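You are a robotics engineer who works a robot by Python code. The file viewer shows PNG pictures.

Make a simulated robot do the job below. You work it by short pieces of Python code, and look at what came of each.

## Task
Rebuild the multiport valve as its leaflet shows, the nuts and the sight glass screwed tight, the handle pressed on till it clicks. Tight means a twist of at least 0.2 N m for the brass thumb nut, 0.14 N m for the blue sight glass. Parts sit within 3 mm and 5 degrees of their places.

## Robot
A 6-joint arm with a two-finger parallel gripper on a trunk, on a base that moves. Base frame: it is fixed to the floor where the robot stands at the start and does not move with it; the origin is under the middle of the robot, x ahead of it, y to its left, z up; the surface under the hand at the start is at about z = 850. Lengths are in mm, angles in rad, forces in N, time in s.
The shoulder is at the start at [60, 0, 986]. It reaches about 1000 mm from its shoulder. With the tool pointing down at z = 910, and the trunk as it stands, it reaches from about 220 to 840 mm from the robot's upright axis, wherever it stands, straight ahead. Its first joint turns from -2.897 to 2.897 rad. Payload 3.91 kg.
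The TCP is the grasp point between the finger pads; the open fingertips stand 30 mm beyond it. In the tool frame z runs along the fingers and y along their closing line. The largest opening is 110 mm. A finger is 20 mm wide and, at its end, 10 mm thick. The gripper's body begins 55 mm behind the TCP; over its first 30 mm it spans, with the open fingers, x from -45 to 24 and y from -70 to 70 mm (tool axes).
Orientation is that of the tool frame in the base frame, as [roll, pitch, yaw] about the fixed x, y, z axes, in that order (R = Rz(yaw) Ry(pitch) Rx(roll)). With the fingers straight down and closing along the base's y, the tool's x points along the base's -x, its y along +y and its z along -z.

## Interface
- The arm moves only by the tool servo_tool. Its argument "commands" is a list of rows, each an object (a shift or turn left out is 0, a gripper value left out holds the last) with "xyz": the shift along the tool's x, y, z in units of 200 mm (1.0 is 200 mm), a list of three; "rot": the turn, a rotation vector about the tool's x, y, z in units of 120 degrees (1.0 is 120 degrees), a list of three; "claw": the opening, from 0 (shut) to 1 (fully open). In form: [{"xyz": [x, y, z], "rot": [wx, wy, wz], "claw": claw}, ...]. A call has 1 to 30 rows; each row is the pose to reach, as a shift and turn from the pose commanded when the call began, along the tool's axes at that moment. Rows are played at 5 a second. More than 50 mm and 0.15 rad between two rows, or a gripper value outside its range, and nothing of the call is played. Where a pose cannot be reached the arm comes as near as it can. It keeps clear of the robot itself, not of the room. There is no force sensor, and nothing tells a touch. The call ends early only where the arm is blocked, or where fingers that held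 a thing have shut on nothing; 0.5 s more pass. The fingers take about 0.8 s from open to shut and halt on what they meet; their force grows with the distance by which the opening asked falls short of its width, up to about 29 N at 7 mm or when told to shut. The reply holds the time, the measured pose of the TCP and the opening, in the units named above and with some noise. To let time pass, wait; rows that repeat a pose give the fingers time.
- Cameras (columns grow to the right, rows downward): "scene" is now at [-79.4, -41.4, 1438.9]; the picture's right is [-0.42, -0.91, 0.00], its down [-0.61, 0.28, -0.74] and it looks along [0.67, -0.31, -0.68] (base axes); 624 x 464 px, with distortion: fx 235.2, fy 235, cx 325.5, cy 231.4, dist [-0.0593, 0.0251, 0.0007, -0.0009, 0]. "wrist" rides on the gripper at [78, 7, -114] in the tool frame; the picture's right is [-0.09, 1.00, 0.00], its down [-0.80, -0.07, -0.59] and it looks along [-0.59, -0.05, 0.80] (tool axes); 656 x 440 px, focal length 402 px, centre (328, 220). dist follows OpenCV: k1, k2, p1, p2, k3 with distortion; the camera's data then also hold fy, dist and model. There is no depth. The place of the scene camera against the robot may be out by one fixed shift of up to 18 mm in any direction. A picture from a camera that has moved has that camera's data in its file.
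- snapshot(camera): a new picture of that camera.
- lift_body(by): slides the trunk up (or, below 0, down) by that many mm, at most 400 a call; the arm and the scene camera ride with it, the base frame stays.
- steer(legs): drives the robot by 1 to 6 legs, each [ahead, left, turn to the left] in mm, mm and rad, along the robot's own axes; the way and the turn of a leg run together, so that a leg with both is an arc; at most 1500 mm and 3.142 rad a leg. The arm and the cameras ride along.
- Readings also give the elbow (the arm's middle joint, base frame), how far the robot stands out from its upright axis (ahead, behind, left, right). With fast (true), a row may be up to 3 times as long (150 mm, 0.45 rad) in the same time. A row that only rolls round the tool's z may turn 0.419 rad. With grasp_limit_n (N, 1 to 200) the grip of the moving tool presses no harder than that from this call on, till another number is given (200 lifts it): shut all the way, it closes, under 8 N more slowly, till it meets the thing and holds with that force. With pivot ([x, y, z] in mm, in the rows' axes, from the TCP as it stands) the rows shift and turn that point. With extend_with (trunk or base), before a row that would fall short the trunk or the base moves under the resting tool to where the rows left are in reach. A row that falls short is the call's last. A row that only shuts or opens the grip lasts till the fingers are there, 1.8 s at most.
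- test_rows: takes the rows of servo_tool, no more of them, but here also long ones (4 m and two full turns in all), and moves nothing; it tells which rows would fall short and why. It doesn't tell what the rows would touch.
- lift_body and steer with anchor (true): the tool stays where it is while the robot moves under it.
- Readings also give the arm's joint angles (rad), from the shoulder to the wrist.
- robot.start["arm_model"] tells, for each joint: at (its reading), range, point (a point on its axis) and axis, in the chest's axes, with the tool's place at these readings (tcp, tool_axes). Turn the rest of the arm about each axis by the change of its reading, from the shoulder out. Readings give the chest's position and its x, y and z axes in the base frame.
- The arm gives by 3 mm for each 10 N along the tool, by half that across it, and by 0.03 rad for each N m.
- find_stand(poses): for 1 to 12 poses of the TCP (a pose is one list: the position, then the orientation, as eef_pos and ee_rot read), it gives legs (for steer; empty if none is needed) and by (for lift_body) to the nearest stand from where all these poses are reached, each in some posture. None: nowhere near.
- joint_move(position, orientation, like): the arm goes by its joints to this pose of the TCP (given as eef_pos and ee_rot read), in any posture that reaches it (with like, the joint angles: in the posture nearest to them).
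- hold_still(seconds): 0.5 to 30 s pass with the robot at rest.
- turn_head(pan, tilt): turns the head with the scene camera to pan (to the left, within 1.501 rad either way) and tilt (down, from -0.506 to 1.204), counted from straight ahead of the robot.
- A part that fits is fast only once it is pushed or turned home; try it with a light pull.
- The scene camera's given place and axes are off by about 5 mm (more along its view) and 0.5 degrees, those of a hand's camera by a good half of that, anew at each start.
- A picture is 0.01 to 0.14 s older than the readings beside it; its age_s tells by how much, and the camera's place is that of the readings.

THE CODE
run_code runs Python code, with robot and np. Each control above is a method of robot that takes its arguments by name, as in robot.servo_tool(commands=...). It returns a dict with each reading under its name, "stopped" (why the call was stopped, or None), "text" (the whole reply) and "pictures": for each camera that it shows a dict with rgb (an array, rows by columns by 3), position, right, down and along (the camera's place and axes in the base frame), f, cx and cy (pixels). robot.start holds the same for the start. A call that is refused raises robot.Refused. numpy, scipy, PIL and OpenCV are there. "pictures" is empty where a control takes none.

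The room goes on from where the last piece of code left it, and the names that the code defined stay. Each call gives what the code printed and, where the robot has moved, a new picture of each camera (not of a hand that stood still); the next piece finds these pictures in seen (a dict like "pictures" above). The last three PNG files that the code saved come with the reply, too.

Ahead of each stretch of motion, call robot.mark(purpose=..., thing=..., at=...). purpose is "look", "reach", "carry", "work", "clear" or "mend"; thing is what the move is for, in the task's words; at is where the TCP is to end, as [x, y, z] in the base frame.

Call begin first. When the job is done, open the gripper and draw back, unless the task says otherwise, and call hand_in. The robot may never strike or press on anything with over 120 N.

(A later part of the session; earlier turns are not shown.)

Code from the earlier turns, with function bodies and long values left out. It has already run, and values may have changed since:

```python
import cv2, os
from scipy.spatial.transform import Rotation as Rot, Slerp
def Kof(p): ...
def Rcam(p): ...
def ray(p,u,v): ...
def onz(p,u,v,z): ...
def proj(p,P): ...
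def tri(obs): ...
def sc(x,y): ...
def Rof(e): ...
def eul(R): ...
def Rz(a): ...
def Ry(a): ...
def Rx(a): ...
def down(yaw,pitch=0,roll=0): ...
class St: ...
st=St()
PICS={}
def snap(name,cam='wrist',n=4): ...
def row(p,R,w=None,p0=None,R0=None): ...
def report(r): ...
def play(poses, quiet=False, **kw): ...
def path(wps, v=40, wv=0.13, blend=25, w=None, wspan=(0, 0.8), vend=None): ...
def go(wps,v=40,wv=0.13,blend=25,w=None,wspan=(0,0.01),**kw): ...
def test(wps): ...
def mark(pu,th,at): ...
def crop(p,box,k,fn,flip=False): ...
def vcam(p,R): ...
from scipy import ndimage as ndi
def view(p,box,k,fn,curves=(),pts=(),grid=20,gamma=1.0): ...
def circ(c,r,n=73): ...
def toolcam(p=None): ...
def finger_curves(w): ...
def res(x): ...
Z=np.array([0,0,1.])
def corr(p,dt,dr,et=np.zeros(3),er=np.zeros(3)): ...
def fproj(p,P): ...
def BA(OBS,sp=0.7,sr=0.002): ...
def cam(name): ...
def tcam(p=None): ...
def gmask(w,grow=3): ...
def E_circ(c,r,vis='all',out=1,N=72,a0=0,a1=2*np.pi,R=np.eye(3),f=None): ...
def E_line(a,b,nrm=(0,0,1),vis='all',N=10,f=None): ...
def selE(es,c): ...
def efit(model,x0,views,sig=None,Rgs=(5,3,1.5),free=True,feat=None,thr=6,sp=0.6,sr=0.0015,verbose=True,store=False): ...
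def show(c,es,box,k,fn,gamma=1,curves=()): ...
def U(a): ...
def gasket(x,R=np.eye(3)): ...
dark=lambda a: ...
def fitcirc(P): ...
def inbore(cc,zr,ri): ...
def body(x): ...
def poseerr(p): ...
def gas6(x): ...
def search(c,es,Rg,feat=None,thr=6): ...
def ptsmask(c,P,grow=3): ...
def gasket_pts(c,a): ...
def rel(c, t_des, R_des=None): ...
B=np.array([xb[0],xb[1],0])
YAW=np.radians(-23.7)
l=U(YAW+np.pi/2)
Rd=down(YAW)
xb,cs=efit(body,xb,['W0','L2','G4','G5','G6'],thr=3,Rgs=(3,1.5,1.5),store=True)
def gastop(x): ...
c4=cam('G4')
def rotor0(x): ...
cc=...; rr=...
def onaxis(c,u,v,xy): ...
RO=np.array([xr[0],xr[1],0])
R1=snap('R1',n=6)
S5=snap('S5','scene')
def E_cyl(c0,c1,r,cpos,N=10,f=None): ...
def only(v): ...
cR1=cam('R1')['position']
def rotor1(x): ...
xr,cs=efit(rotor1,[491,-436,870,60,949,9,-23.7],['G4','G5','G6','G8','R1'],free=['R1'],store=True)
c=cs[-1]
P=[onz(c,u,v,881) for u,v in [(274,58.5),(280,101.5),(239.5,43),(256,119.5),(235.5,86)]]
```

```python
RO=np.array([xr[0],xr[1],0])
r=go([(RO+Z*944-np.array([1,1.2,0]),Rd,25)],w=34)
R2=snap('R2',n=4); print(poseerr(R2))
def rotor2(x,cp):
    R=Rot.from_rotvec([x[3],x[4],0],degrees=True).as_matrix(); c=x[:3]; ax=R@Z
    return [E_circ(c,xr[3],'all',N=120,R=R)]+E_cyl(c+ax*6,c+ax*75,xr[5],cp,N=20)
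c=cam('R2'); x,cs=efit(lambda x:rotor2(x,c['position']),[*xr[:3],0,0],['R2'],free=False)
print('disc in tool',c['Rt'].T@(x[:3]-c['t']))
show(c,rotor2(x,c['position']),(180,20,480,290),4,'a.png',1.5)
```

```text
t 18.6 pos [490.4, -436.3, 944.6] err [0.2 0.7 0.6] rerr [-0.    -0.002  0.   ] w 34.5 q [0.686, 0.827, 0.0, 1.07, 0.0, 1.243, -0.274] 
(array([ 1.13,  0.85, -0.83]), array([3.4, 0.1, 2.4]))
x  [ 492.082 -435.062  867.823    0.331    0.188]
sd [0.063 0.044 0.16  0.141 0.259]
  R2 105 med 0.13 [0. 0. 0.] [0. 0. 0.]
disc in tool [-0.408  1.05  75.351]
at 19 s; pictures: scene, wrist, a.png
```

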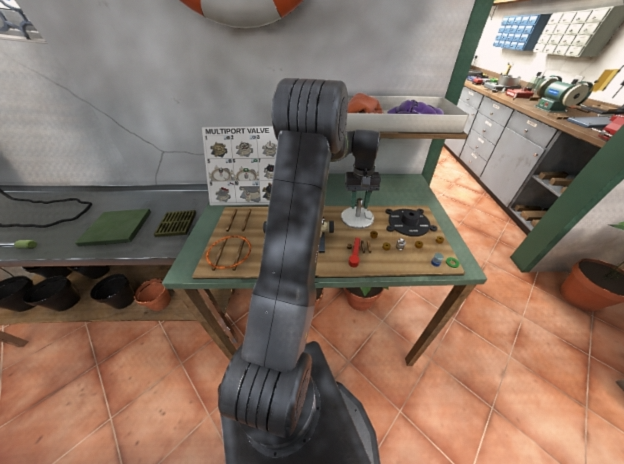

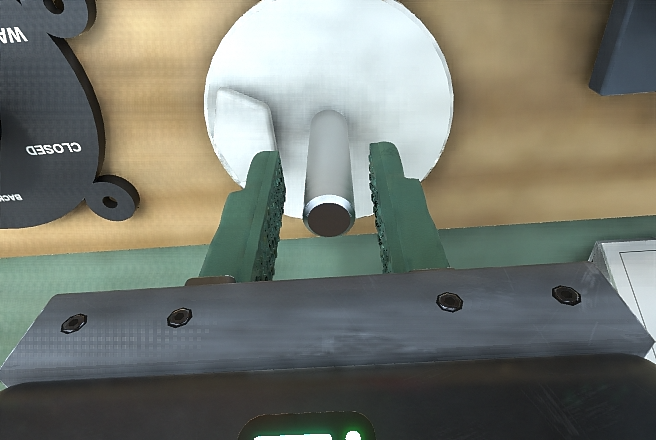

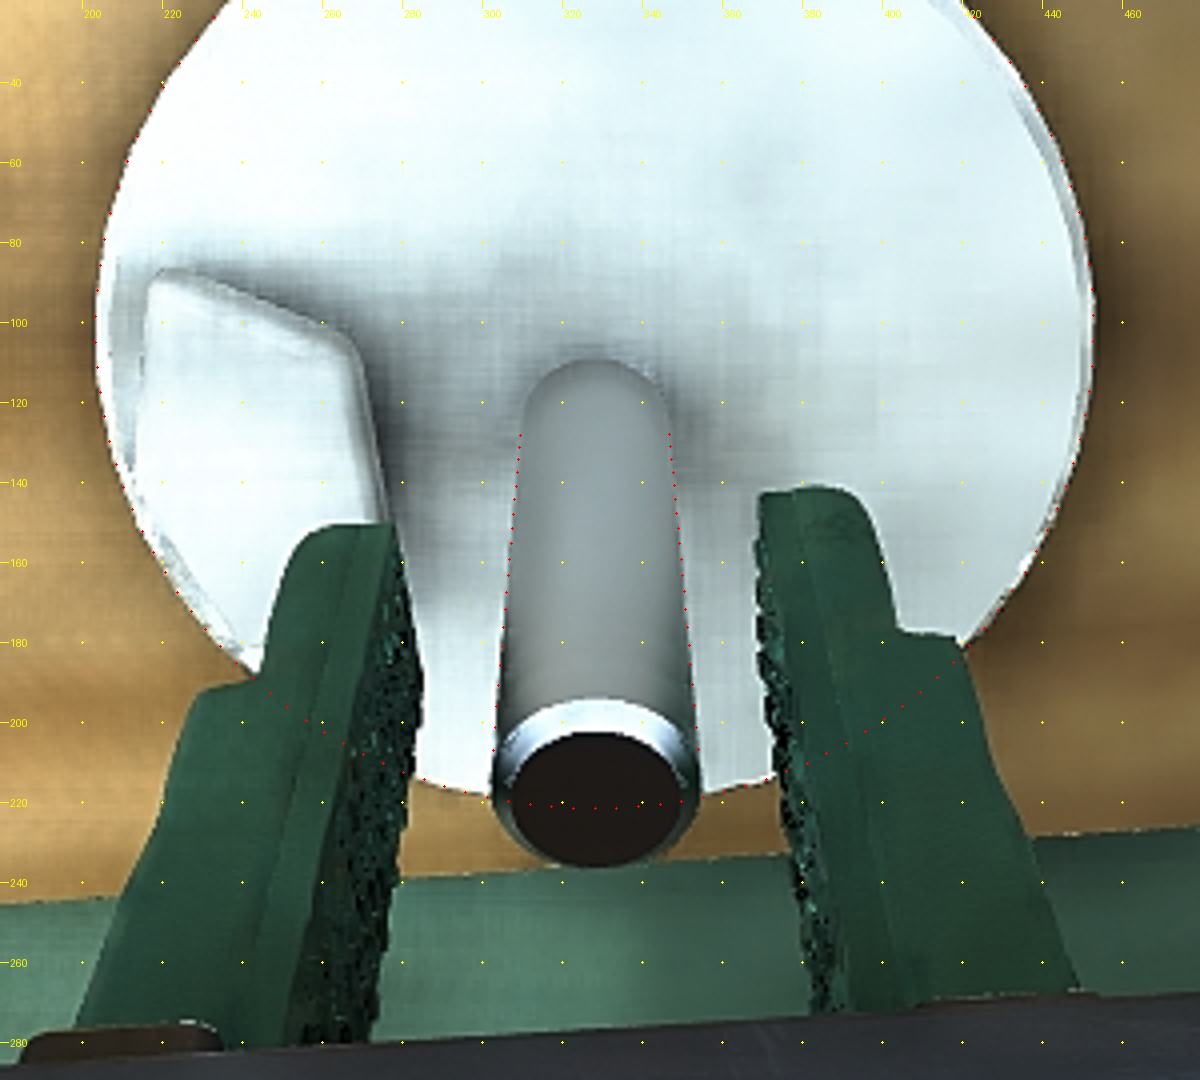

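```python
r=play([(st.p,st.R,0)])
mark('carry','rotor',B+Z*1004)
B=np.array([xb[0],xb[1],0])
r=go([(st.p+Z*135,None,30),(B+Z*1079,Rd),(B+Z*1033,Rd,20)],blend=28)
R3=snap('R3',n=4); print(poseerr(R3))
c=cam('R3'); USEMASK=False
x,cs=efit(lambda x:rotor2(x,c['position']),[*(c['t']+c['Rt']@[-.4,0,75.4]),0,0],['R3'],free=False)
rt=c['Rt'].T@(x[:3]-c['t']); print('disc in tool',rt); USEMASK=True
def hullmask(c,P,grow=3):
    m=np.zeros((440,656),np.uint8); cv2.fillConvexPoly(m,cv2.convexHull(fproj(c,np.array(P)).round().astype(np.int32)),1); return ndi.binary_dilation(m,iterations=grow)
RM=hullmask(c,np.vstack([circ(x[:3],60.5),circ(x[:3]-Z*9,60.5)])); R3['mask']=RM
def loc(name,Rgs=(4,2,1.5),verbose=True):
    _,cs=efit(lambda x:BODY(),[0.],[name],sig=[1],thr=3,Rgs=Rgs,store=True,verbose=verbose); return cs[0]
def BODY(): return body(xb)
c=loc('R3'); dc=c['t']+c['Rt']@rt; print(dc,dc[:2]-B[:2],c['t']-st.p)
show(c,body(xb),(130,0,530,290),3.5,'a.png')
```

```text
t 19.4 pos [491.2, -436.7, 945.1] err [1.  0.3 1.1] rerr [ 0.001 -0.     0.   ] w 17.6 q [0.684, 0.829, 0.0, 1.07, 0.0, 1.243, -0.272] 
t 22.8 pos [494.6, -208.9, 1034.0] err [ 1.5 -1.1  1. ] rerr [ 0.002 -0.001  0.   ] w 17.6 q [0.314, 0.464, 0.0, 1.405, 0.002, 1.274, 0.098] 
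(array([ 2.93, -2.28,  0.89]), array([1.6, 2.2, 2.2]))
x  [ 496.005 -210.139  958.535    0.045   -0.174]
sd [0.075 0.056 0.176 0.269 0.427]
  R3 80 med 0.13 [0. 0. 0.] [0. 0. 0.]
disc in tool [-0.18  -0.072 75.351]
x  [0.]
sd [1.]
  R3 69 med 0.15 [-0.84  0.09 -0.85] [-0.2  0.6  0. ]
[ 495.118 -210.064  957.687] [ 2.01  -2.218] [ 2.087 -2.19   0.038]
at 23 s; pictures: scene, wrist, a.png
```

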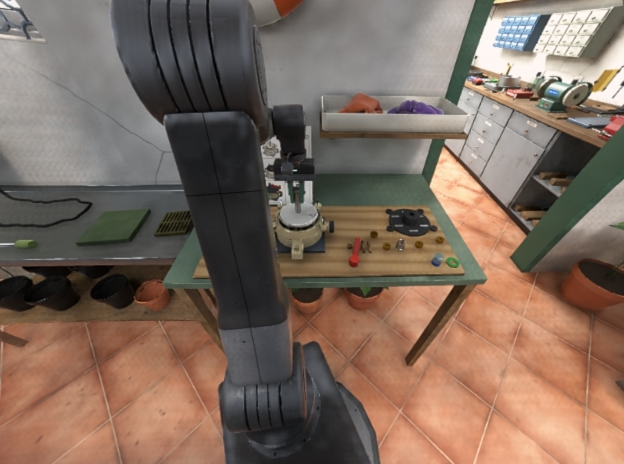

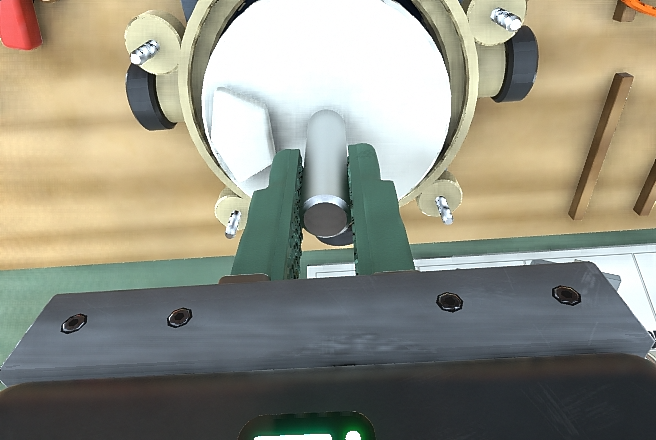

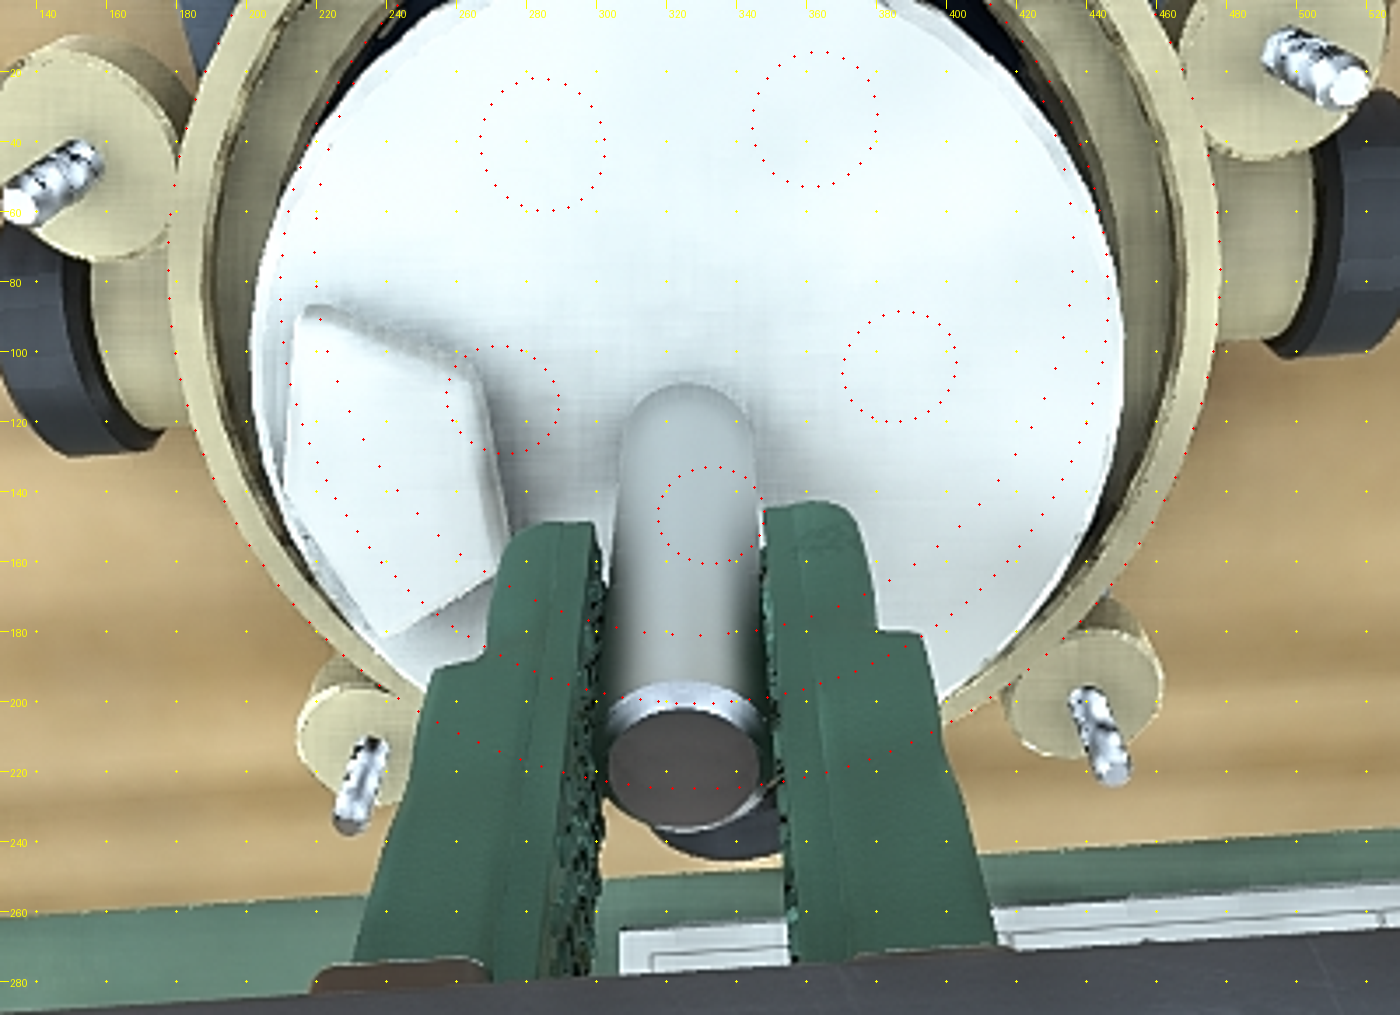

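```python
tops={'FR':[('R3',135.5,59),('G4',135,155.5)],'FL':[('R3',515.5,24.5),('W0',196,144)],'BR':[('R3',229.3,234),('W0',7.5,196.5)],'BL':[('R3',447.7,220),('L2',168,32)]}
ST={}
for k,v in tops.items():
    X,e=tri([(cam(a),u,w_) for a,u,w_ in v]); ST[k]=X; d=X-B; print(k,X,e,np.hypot(*d[:2]).round(1),(np.degrees(np.arctan2(d[1],d[0])-YAW)+90).round(1))
for k,v in tops.items():
    X=onz(cam('R3'),*v[0][1:],965); d=X-B; print(k,X,np.hypot(*d[:2]).round(1),(np.degrees(np.arctan2(d[1],d[0])-YAW)+90).round(1))
view(cam('G8'),(30,120,180,270),7,'a.png',grid=10)
view(cam('G8'),(490,80,640,230),7,'b.png',grid=10)
```

```text
FR [ 427.682 -266.128  965.566] [[0.0, 0.0], [-0.0, -0.0]] 87.6 -24.6
FL [ 491.613 -119.881  965.28 ] [[-0.5, -0.9], [0.2, 0.5]] 88.0 204.7
BR [ 523.652 -288.247  966.236] [[-0.1, -0.2], [0.0, 0.1]] 86.0 44.5
BL [ 575.236 -176.344  964.356] [[-0.0, 0.1], [0.0, -0.1]] 88.0 134.7
FR [ 427.68  -266.434  965.   ] 87.8 -24.5
FL [ 492.157 -119.708  965.   ] 88.1 204.3
BR [ 524.446 -289.076  965.   ] 87.1 44.8
BL [ 574.656 -176.303  965.   ] 87.4 134.8
at 23 s; pictures: a.png, b.png
```

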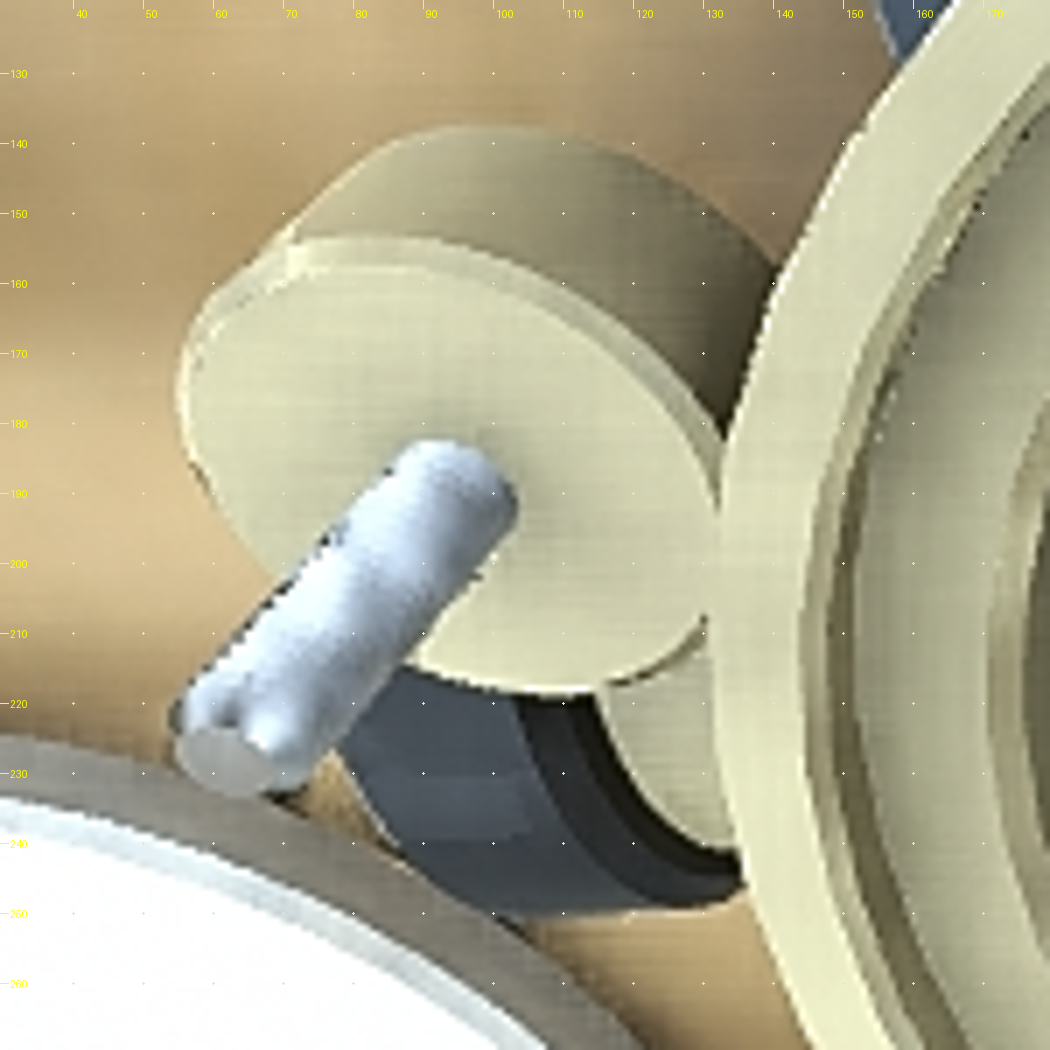

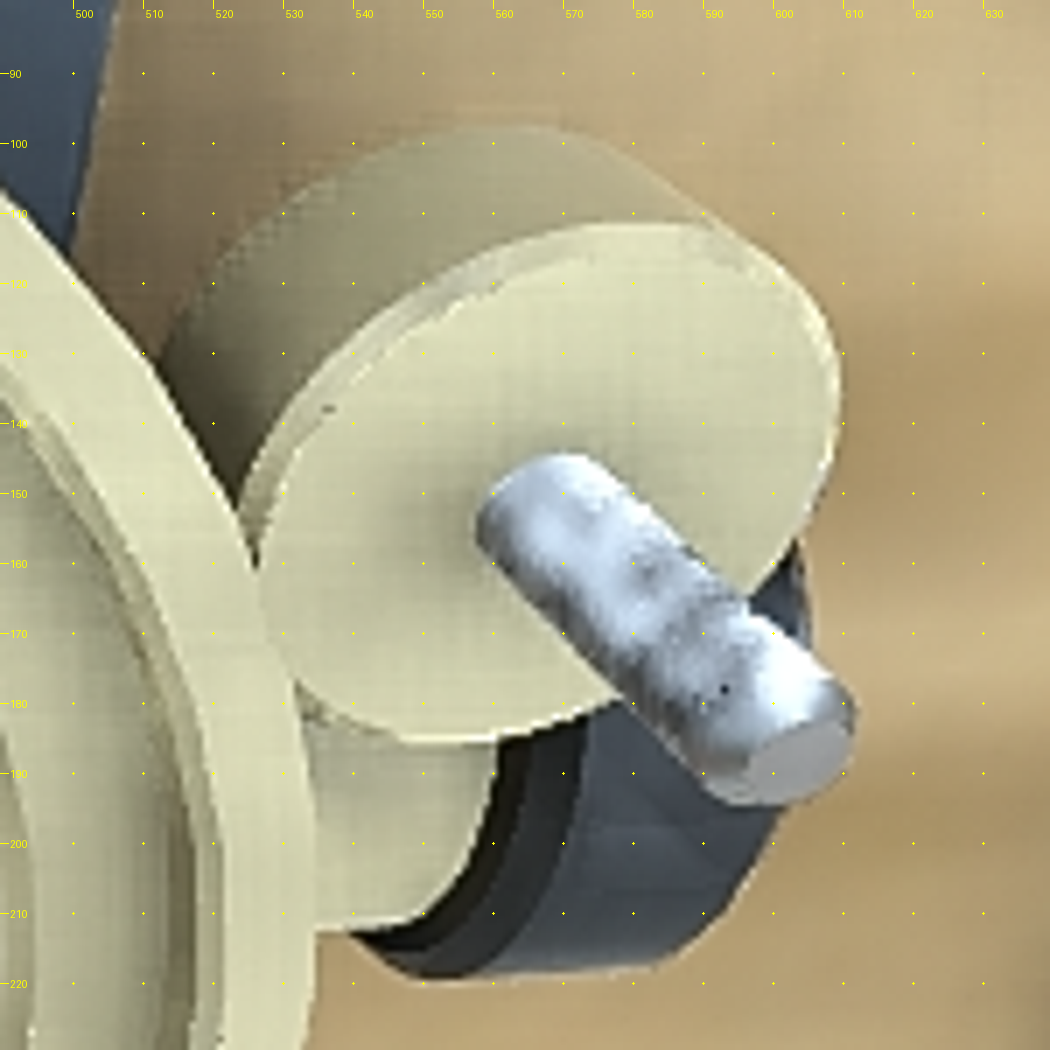

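```python
SA={'BR':45,'BL':135,'FL':205,'FR':-25}
def studpos(x,k,da=0): return np.array([x[0],x[1],0])+x[11]*U(np.radians(x[2]-90+SA[k]+da))
def body2(x):
    es=body(x); c=np.array([x[0],x[1],0])
    f=lambda P,c_: np.linalg.norm(P[:,:2]-c[:2],axis=1)>80
    for i,k in enumerate(SA): es.append(E_circ(studpos(x,k,x[14+i])+Z*x[12],x[13],'all',N=40,f=f))
    return es
PICS['G8']['mask']=ndi.binary_dilation(ptsmask(cam('G8'),gasket_pts(np.array([493,-208.7,920.4]),YAW)),iterations=1)
xb2,cs=efit(body2,np.r_[xb[:11],87.6,942.5,14,0,0,0,0],['W0','L2','G4','G5','G6','G7','G8','R1','R3'],thr=3,Rgs=(4,2,1.5),store=True)
xb=xb2
def BODY(): return body2(xb)
B=np.array([xb[0],xb[1],0]); c=cs[-1]; dc=c['t']+c['Rt']@rt; print(dc,dc[:2]-B[:2],c['t']-st.p)
show(c,BODY(),(100,0,560,260),3,'a.png')
```

```text
x  [ 493.324 -208.021  -23.651  943.991   75.77   937.544   61.683  918.157   34.927    9.4    914.044   87.927  942.768   13.499   -0.03    -0.029   -0.222
    0.141]
sd [0.256 0.232 0.055 0.384 0.149 0.39  0.12  0.419 0.073 0.027 0.45  0.169 0.384 0.033 0.1   0.094 0.077 0.081]
  W0 316 med 0.12 [-0.07  0.2   0.18] [ 0.1 -1.1 -0.2]
  L2 57 med 0.19 [ 0.34  0.81 -0.37] [ 1.6 -0.7 -1. ]
  G4 197 med 0.12 [-0.21 -0.13  0.46] [-0.9 -0.2  1.6]
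  G5 188 med 0.13 [-0.07 -0.33  1.17] [-0.8  0.3 -0.5]
  G6 167 med 0.11 [ 0.47 -0.45 -0.31] [-0.7 -0.4 -0.8]
  G7 168 med 0.1 [ 0.48 -0.29 -0.2 ] [-0.2 -1.  -0.1]
  G8 164 med 0.13 [ 0.44 -0.28 -0.18] [-1.2 -0.9 -0.1]
  R1 26 med 0.1 [-0.51  0.42 -0.19] [0.1 0.4 0.5]
  R3 150 med 0.18 [-0.86  0.06 -0.55] [-0.6 -0.3  0.8]
[ 495.171 -210.131  957.983] [ 1.847 -2.111] [ 2.072 -2.224  0.334]
at 23 s; pictures: a.png
```

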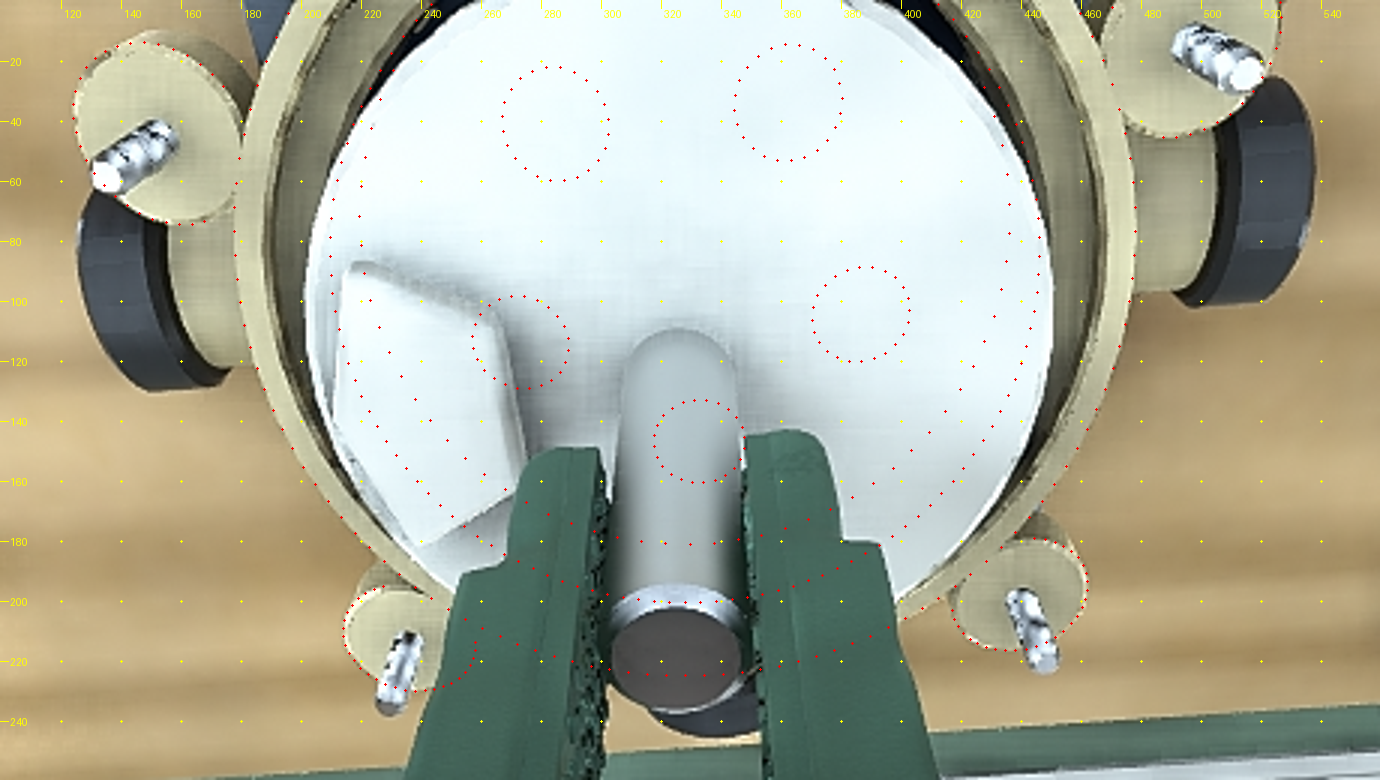

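```python
d=B+Z*949.5-dc; d[:2]*=.8
r=go([(st.p+d,None,6)])
R4=snap('R4',n=4); R4['mask']=RM
c=loc('R4'); dc=c['t']+c['Rt']@rt; print(dc,dc[:2]-B[:2],c['t']-st.p)
```

```text
t 23.7 pos [493.7, -206.9, 1024.2] err [ 2.1 -0.7 -0.3] rerr [ 0.002 -0.001  0.   ] w 17.6 q [0.309, 0.468, 0.0, 1.426, 0.0, 1.248, 0.103] 
x  [0.]
sd [1.]
  R4 142 med 0.13 [-0.52  0.09 -1.39] [-1.1  0.4  1.4]
[ 493.711 -207.185  949.149] [0.387 0.835] [ 2.034 -0.925 -0.016]
at 24 s; pictures: scene, wrist
```

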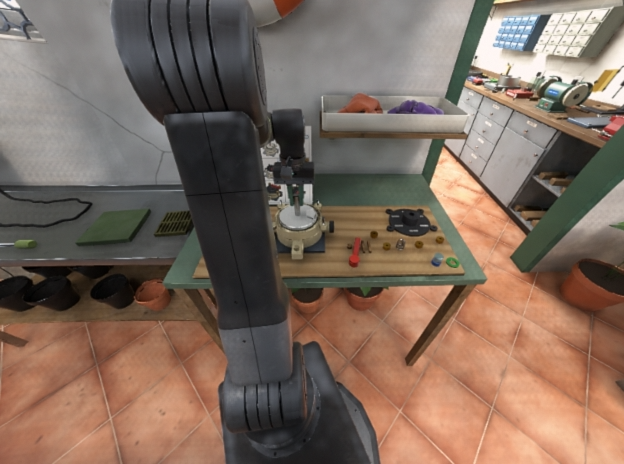

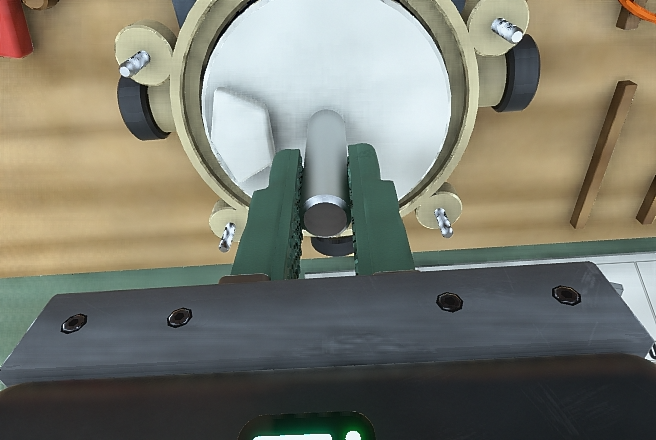

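```python
d=B+Z*947.5-dc; d[:2]*=.6
r=go([(st.p+d,None,4),(st.p+d-Z*19.8,None,6)],blend=1)
R5=snap('R5',n=4); R5['mask']=RM
c=loc('R5'); dc=c['t']+c['Rt']@rt; print(dc,dc[:2]-B[:2],c['t']-st.p)
USEMASK=False
def rotor3(x,cp):
    R=Rot.from_rotvec([x[3],x[4],0],degrees=True).as_matrix(); c=x[:3]; ax=R@Z
    return [E_circ(c,xr[3],'all',N=120,R=R,f=inbore(xb,xb[5],xb[6]+1)),E_circ(c+ax*(xr[4]-xr[2]),xr[5],'all',N=36,R=R)]+E_cyl(c+ax*6,c+ax*75,xr[5],cp,N=20)
x,cs=efit(lambda x:rotor3(x,c['position']),[*dc,0,0],['R5'],free=False,Rgs=(2,1.5)); USEMASK=True
show(c,rotor3(x,c['position']),(160,0,500,260),4,'a.png',1.5)
```

```text
t 25.1 pos [494.7, -206.6, 1005.6] err [3.3 0.1 2.5] rerr [-0.    -0.002  0.   ] w 17.6 q [0.309, 0.489, 0.0, 1.457, 0.0, 1.196, 0.103] 
x  [0.]
sd [1.]
  R5 200 med 0.14 [ 0.62  0.98 -0.86] [-0.4 -0.9 -1.4]
[ 493.621 -207.155  929.661] [0.297 0.865] [ 2.057 -0.306  1.944]
x  [ 493.574 -207.247  928.693    0.002    0.153]
sd [0.082 0.076 0.166 0.086 0.097]
  R5 85 med 0.26 [0. 0. 0.] [0. 0. 0.]
at 25 s; pictures: scene, wrist, a.png
```

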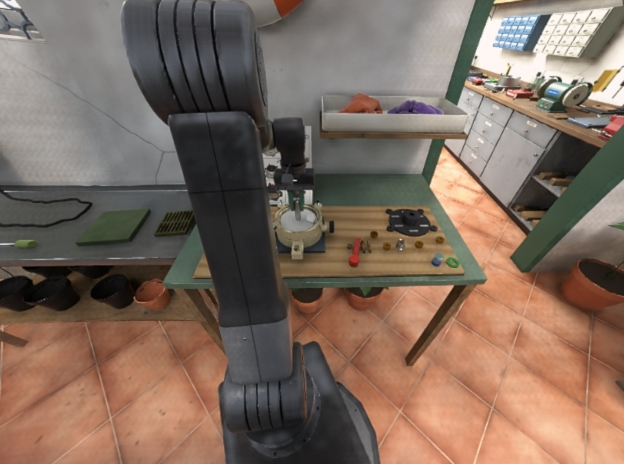

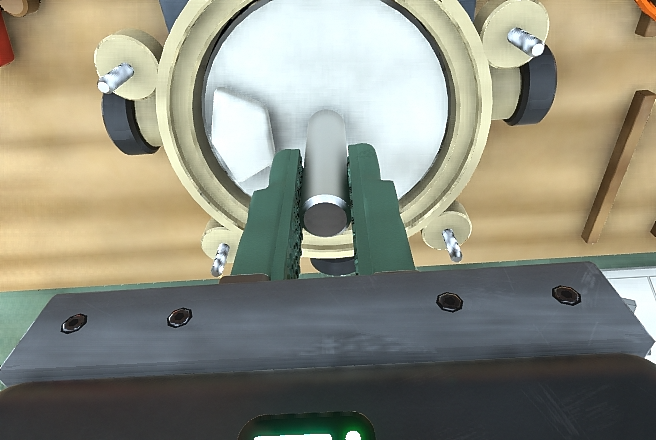

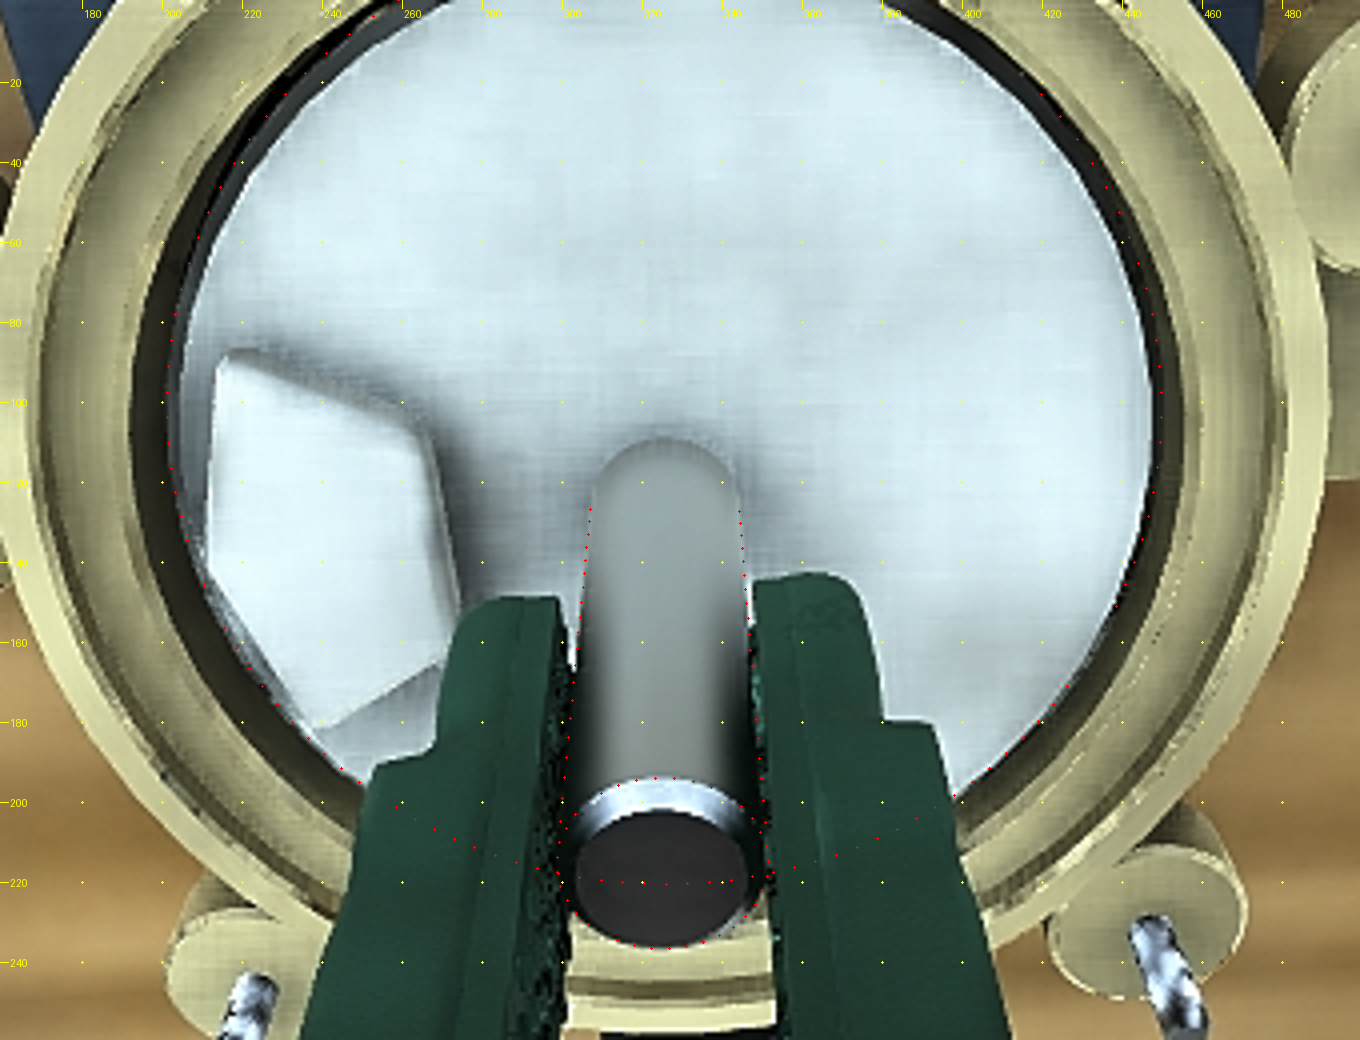

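```python
mark('clear','rotor',st.p+Z*55)
r=play([(st.p,st.R,32)])
R6=snap('R6',n=4); R6['mask']=RM
c=loc('R6'); USEMASK=False
x,cs=efit(lambda x:rotor3(x,c['position']),x,['R6'],free=False,Rgs=(3,2,1.5)); USEMASK=True
xrot=x.copy()
def E_torus(c,R0,r,cpos,R=np.eye(3),N=90,f=None):
    e=E_circ(c,R0,N=N,R=R); d=cpos-e['P']; s_=np.cross(e['T'],d); s_/=np.linalg.norm(s_,axis=1)[:,None]
    g=lambda P,c_,cp=cpos:np.full(len(P),np.linalg.norm(c_['position']-cp)<4)&(True if f is None else f(P,c_))
    return [dict(e,P=e['P']+sg*r*s_,f=g) for sg in(-1,1)]
orange=lambda a: 255*np.clip((a[...,0]-a[...,1])/(a[...,0]+a[...,1]+20),.13,.33)*3
vs=['W0','G4','R4','R5']; cps=[cam(v)['position'] for v in vs]
O0=onz(cam('W0'),377,100,872); print(O0)
xo,cs=efit(lambda x:sum([E_torus(x[:3],x[3],x[4],cp) for cp in cps],[]),[*O0,67,2.3],vs,feat=orange,free=False,Rgs=(3,2,2,1.5))
show(cs[0],E_torus(xo[:3],xo[3],xo[4],cps[0]),(280,0,480,190),5,'a.png')
```

```text
t 25.9 pos [493.3, -207.0, 1003.0] err [ 1.9 -0.3 -0.1] rerr [ 0.001 -0.     0.   ] w 31.6 q [0.309, 0.49, 0.0, 1.463, 0.0, 1.19, 0.103] 
x  [0.]
sd [1.]
  R6 181 med 0.12 [ 0.32 -0.82 -0.21] [-1.3  0.3  0.6]
x  [ 493.614 -207.247  928.954   -0.056   -0.005]
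sd [0.07  0.069 0.163 0.058 0.082]
  R6 126 med 0.19 [0. 0. 0.] [0. 0. 0.]
[503.849  26.842 872.   ]
x  [506.243  27.204 869.384  66.51    0.105]
sd [0.141 0.134 0.334 0.067 0.057]
  W0 154 med 0.59 [0. 0. 0.] [0. 0. 0.]
  G4 17 med 0.62 [0. 0. 0.] [0. 0. 0.]
  R4 4 med 0.52 [0. 0. 0.] [0. 0. 0.]
  R5 1 med 0.12 [0. 0. 0.] [0. 0. 0.]
at 26 s; pictures: scene, wrist, a.png
```

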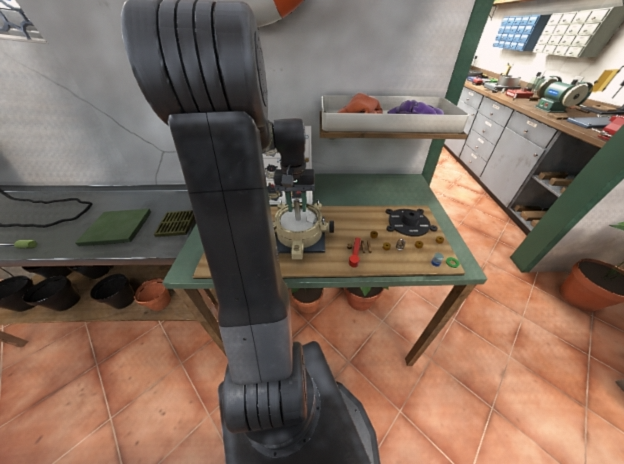

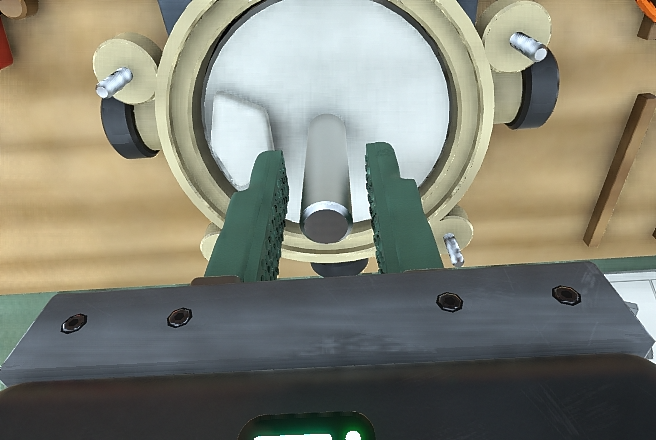

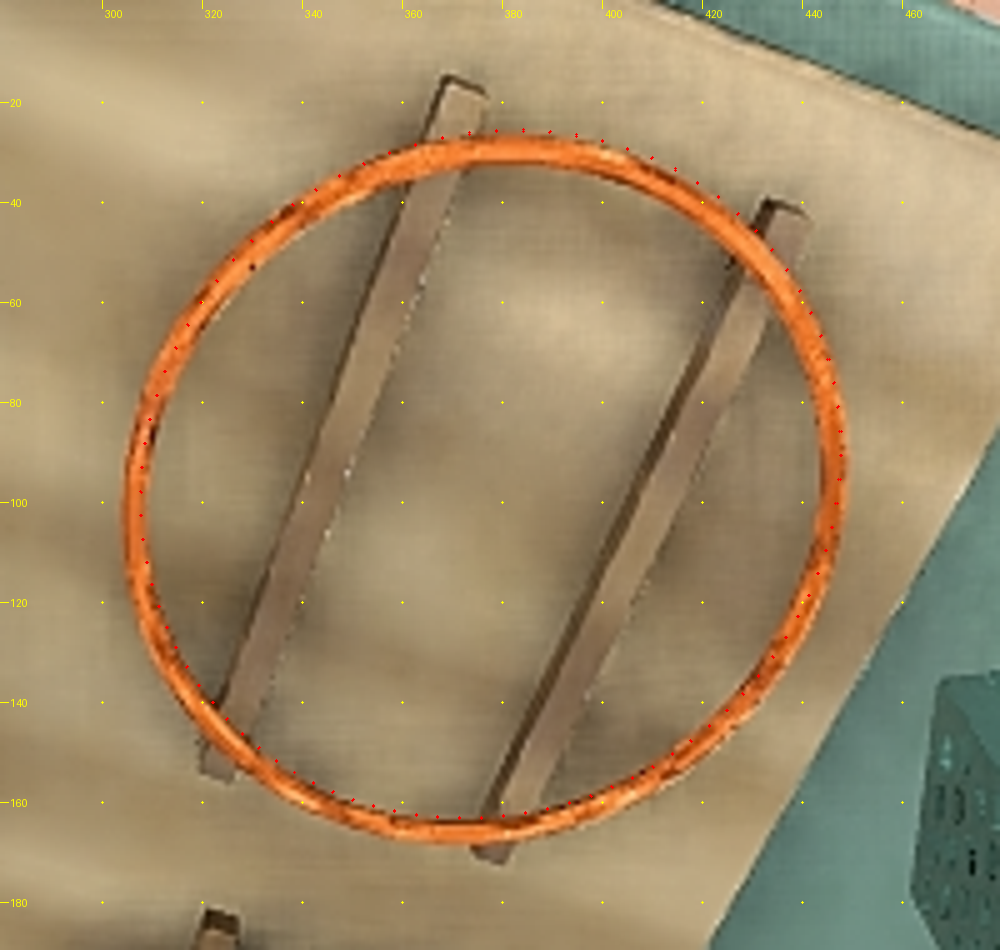

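```python
def ridge(c,es,Rg,feat):
    P=np.vstack([e['P'] for e in es]);T=np.vstack([e['T'] for e in es]); sel=selE(es,c)
    uv=fproj(c,P); t=fproj(c,P+T*.1)-uv; t/=np.linalg.norm(t,axis=1)[:,None]; nr=np.c_[-t[:,1],t[:,0]]
    hw=feat.hw*401.5/((P-c['position'])@c['along'])*1.3+Rg
    s_=np.linspace(-1,1,61); Q=uv[:,None]+nr[:,None]*(s_[None]*hw[:,None])[...,None]
    ii=np.clip(Q.round().astype(int),0,[655,439]); gm=gmask(c['w'],1)
    sel&=((Q[...,0]>0)&(Q[...,0]<655)&(Q[...,1]>0)&~gm[ii[...,1],ii[...,0]]).all(1)
    g=ndi.map_coordinates(feat(c['rgb'].astype(float)),[Q[...,1],Q[...,0]],order=1,mode='nearest')
    m=g.mean(1)*2*hw; sel&=m>(hw-Rg)*.9
    off=(g*s_).sum(1)/(g.sum(1)+1e-9)*hw; i=np.where(sel)[0]
    return i,(uv+nr*off[:,None])[i],nr[i]
_search2=search
def search(c,es,Rg,feat=None,thr=6):
    return ridge(c,es,Rg,feat) if hasattr(feat,'hw') else _search2(c,es,Rg,feat,thr)
def orange(a): return np.clip(((a[...,0]-a[...,1])/(a[...,0]+a[...,1]+20)-.15)/.06,0,1)
orange.hw=2.4
xo,cs=efit(lambda x:[E_circ(x[:3],x[3],N=120)],[505,26,872,66.5],['W0','G4','R3','R4','R5'],feat=orange,free=False,Rgs=(5,3,2))
O=xo[:3].copy()
st.p=st.p+np.array([1.3,0,0])
tg=O-l*xo[3]+Z*(30-3.5)
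mark('reach','O-ring',tg)
r=go([(st.p+Z*62,Rd,25),(np.r_[tg[:2],1050],Rd),(tg+Z*25,Rd,30)],w=22,wspan=(.3,.6),blend=20)
O1=snap('O1',n=4); print(poseerr(O1))
xo,cs=efit(lambda x:[E_circ(x[:3],x[3],N=120)],xo,['W0','G4','R3','R4','R5','O1'],feat=orange,free=['O1'],Rgs=(8,3,2),store=True)
c=cs[-1]; print('ring in tool',c['Rt'].T@(xo[:3]-c['t']),c['t']-st.p)
show(c,[E_circ(xo[:3],xo[3],N=120)],(250,0,656,290),3,'a.png')
```

```text
x  [508.466  25.657 871.561  66.319]
sd [0.095 0.091 0.232 0.048]
  W0 120 med 0.11 [0. 0. 0.] [0. 0. 0.]
  G4 15 med 0.17 [0. 0. 0.] [0. 0. 0.]
  R3 3 med 0.28 [0. 0. 0.] [0. 0. 0.]
  R4 5 med 0.26 [0. 0. 0.] [0. 0. 0.]
  R5 1 med 0.05 [0. 0. 0.] [0. 0. 0.]
t 28.9 pos [482.4, -32.3, 922.3] err [ 0.6  2.8 -0.8] rerr [-0.001 -0.001  0.004] w 21.7 q [-0.079, 0.501, 0.0, 1.726, -0.002, 0.913, 0.489] 
(array([-0.13,  1.47, -0.95]), array([-0.4, -1.4,  3.1]))
x  [508.449  25.642 871.581  66.319]
sd [0.092 0.088 0.219 0.047]
  W0 120 med 0.11 [ 0. -0.  0.] [-0.  0. -0.]
  G4 15 med 0.17 [ 0.  0. -0.] [0. 0. 0.]
  R3 3 med 0.27 [-0.  0. -0.] [ 0. -0.  0.]
  R4 5 med 0.25 [-0.  0.  0.] [0. 0. 0.]
  R5 1 med 0.05 [-0.  0. -0.] [ 0.  0. -0.]
  O1 75 med 0.15 [0.58 0.69 0.21] [-0.2 -1.2 -0.1]
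ring in tool [-0.507 64.114 50.764] [ 0.451  2.163 -0.744]
at 29 s; pictures: scene, wrist, a.png
```

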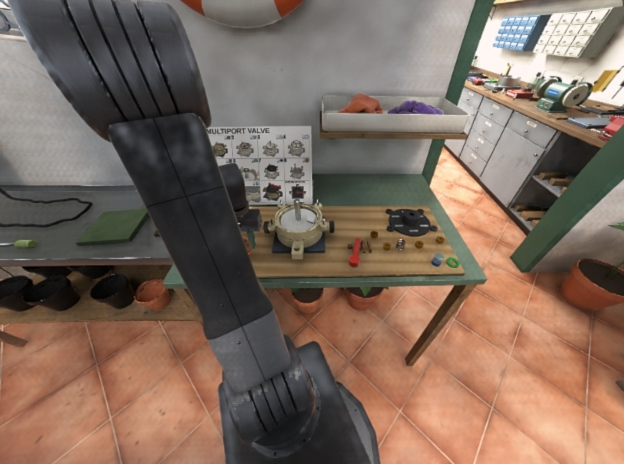

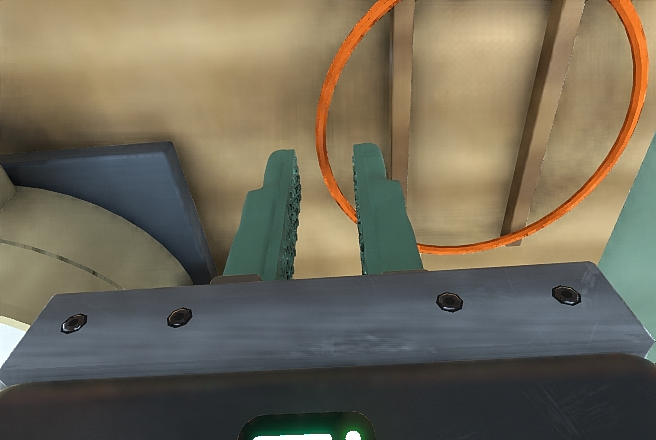

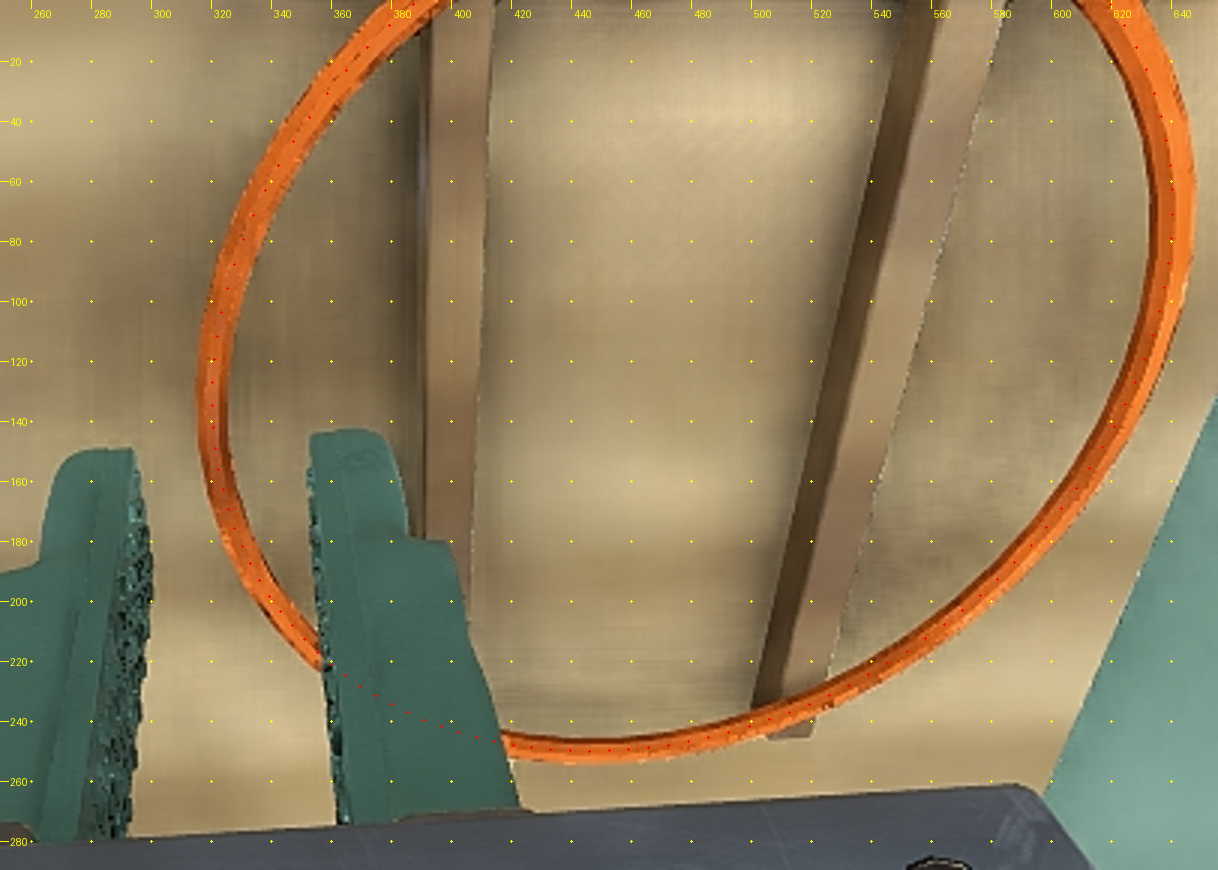

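```python
for k in SA: ST[k]=studpos(xb,k)
print(c['Rt'].T@(ST['FL']+Z*965-(c['t']-Z*24)))
T=tcam()
for uv in[(50,294),(595,262)]:
    d=ray(T,*uv); print(T['position']+d*(-55-T['position'][2])/d[2])
S6=snap('S6','scene',n=6)
view(S5,(325,90,405,200),9,'a.png',gamma=.6,grid=10)
view(S6,(215,155,335,270),9,'b.png',gamma=.6,grid=10)
```

```text
[-43.235 -76.343 -66.603]
[ 23.085 -54.051 -55.   ]
[ 22.36   54.001 -55.   ]
at 29 s; pictures: a.png, b.png
```

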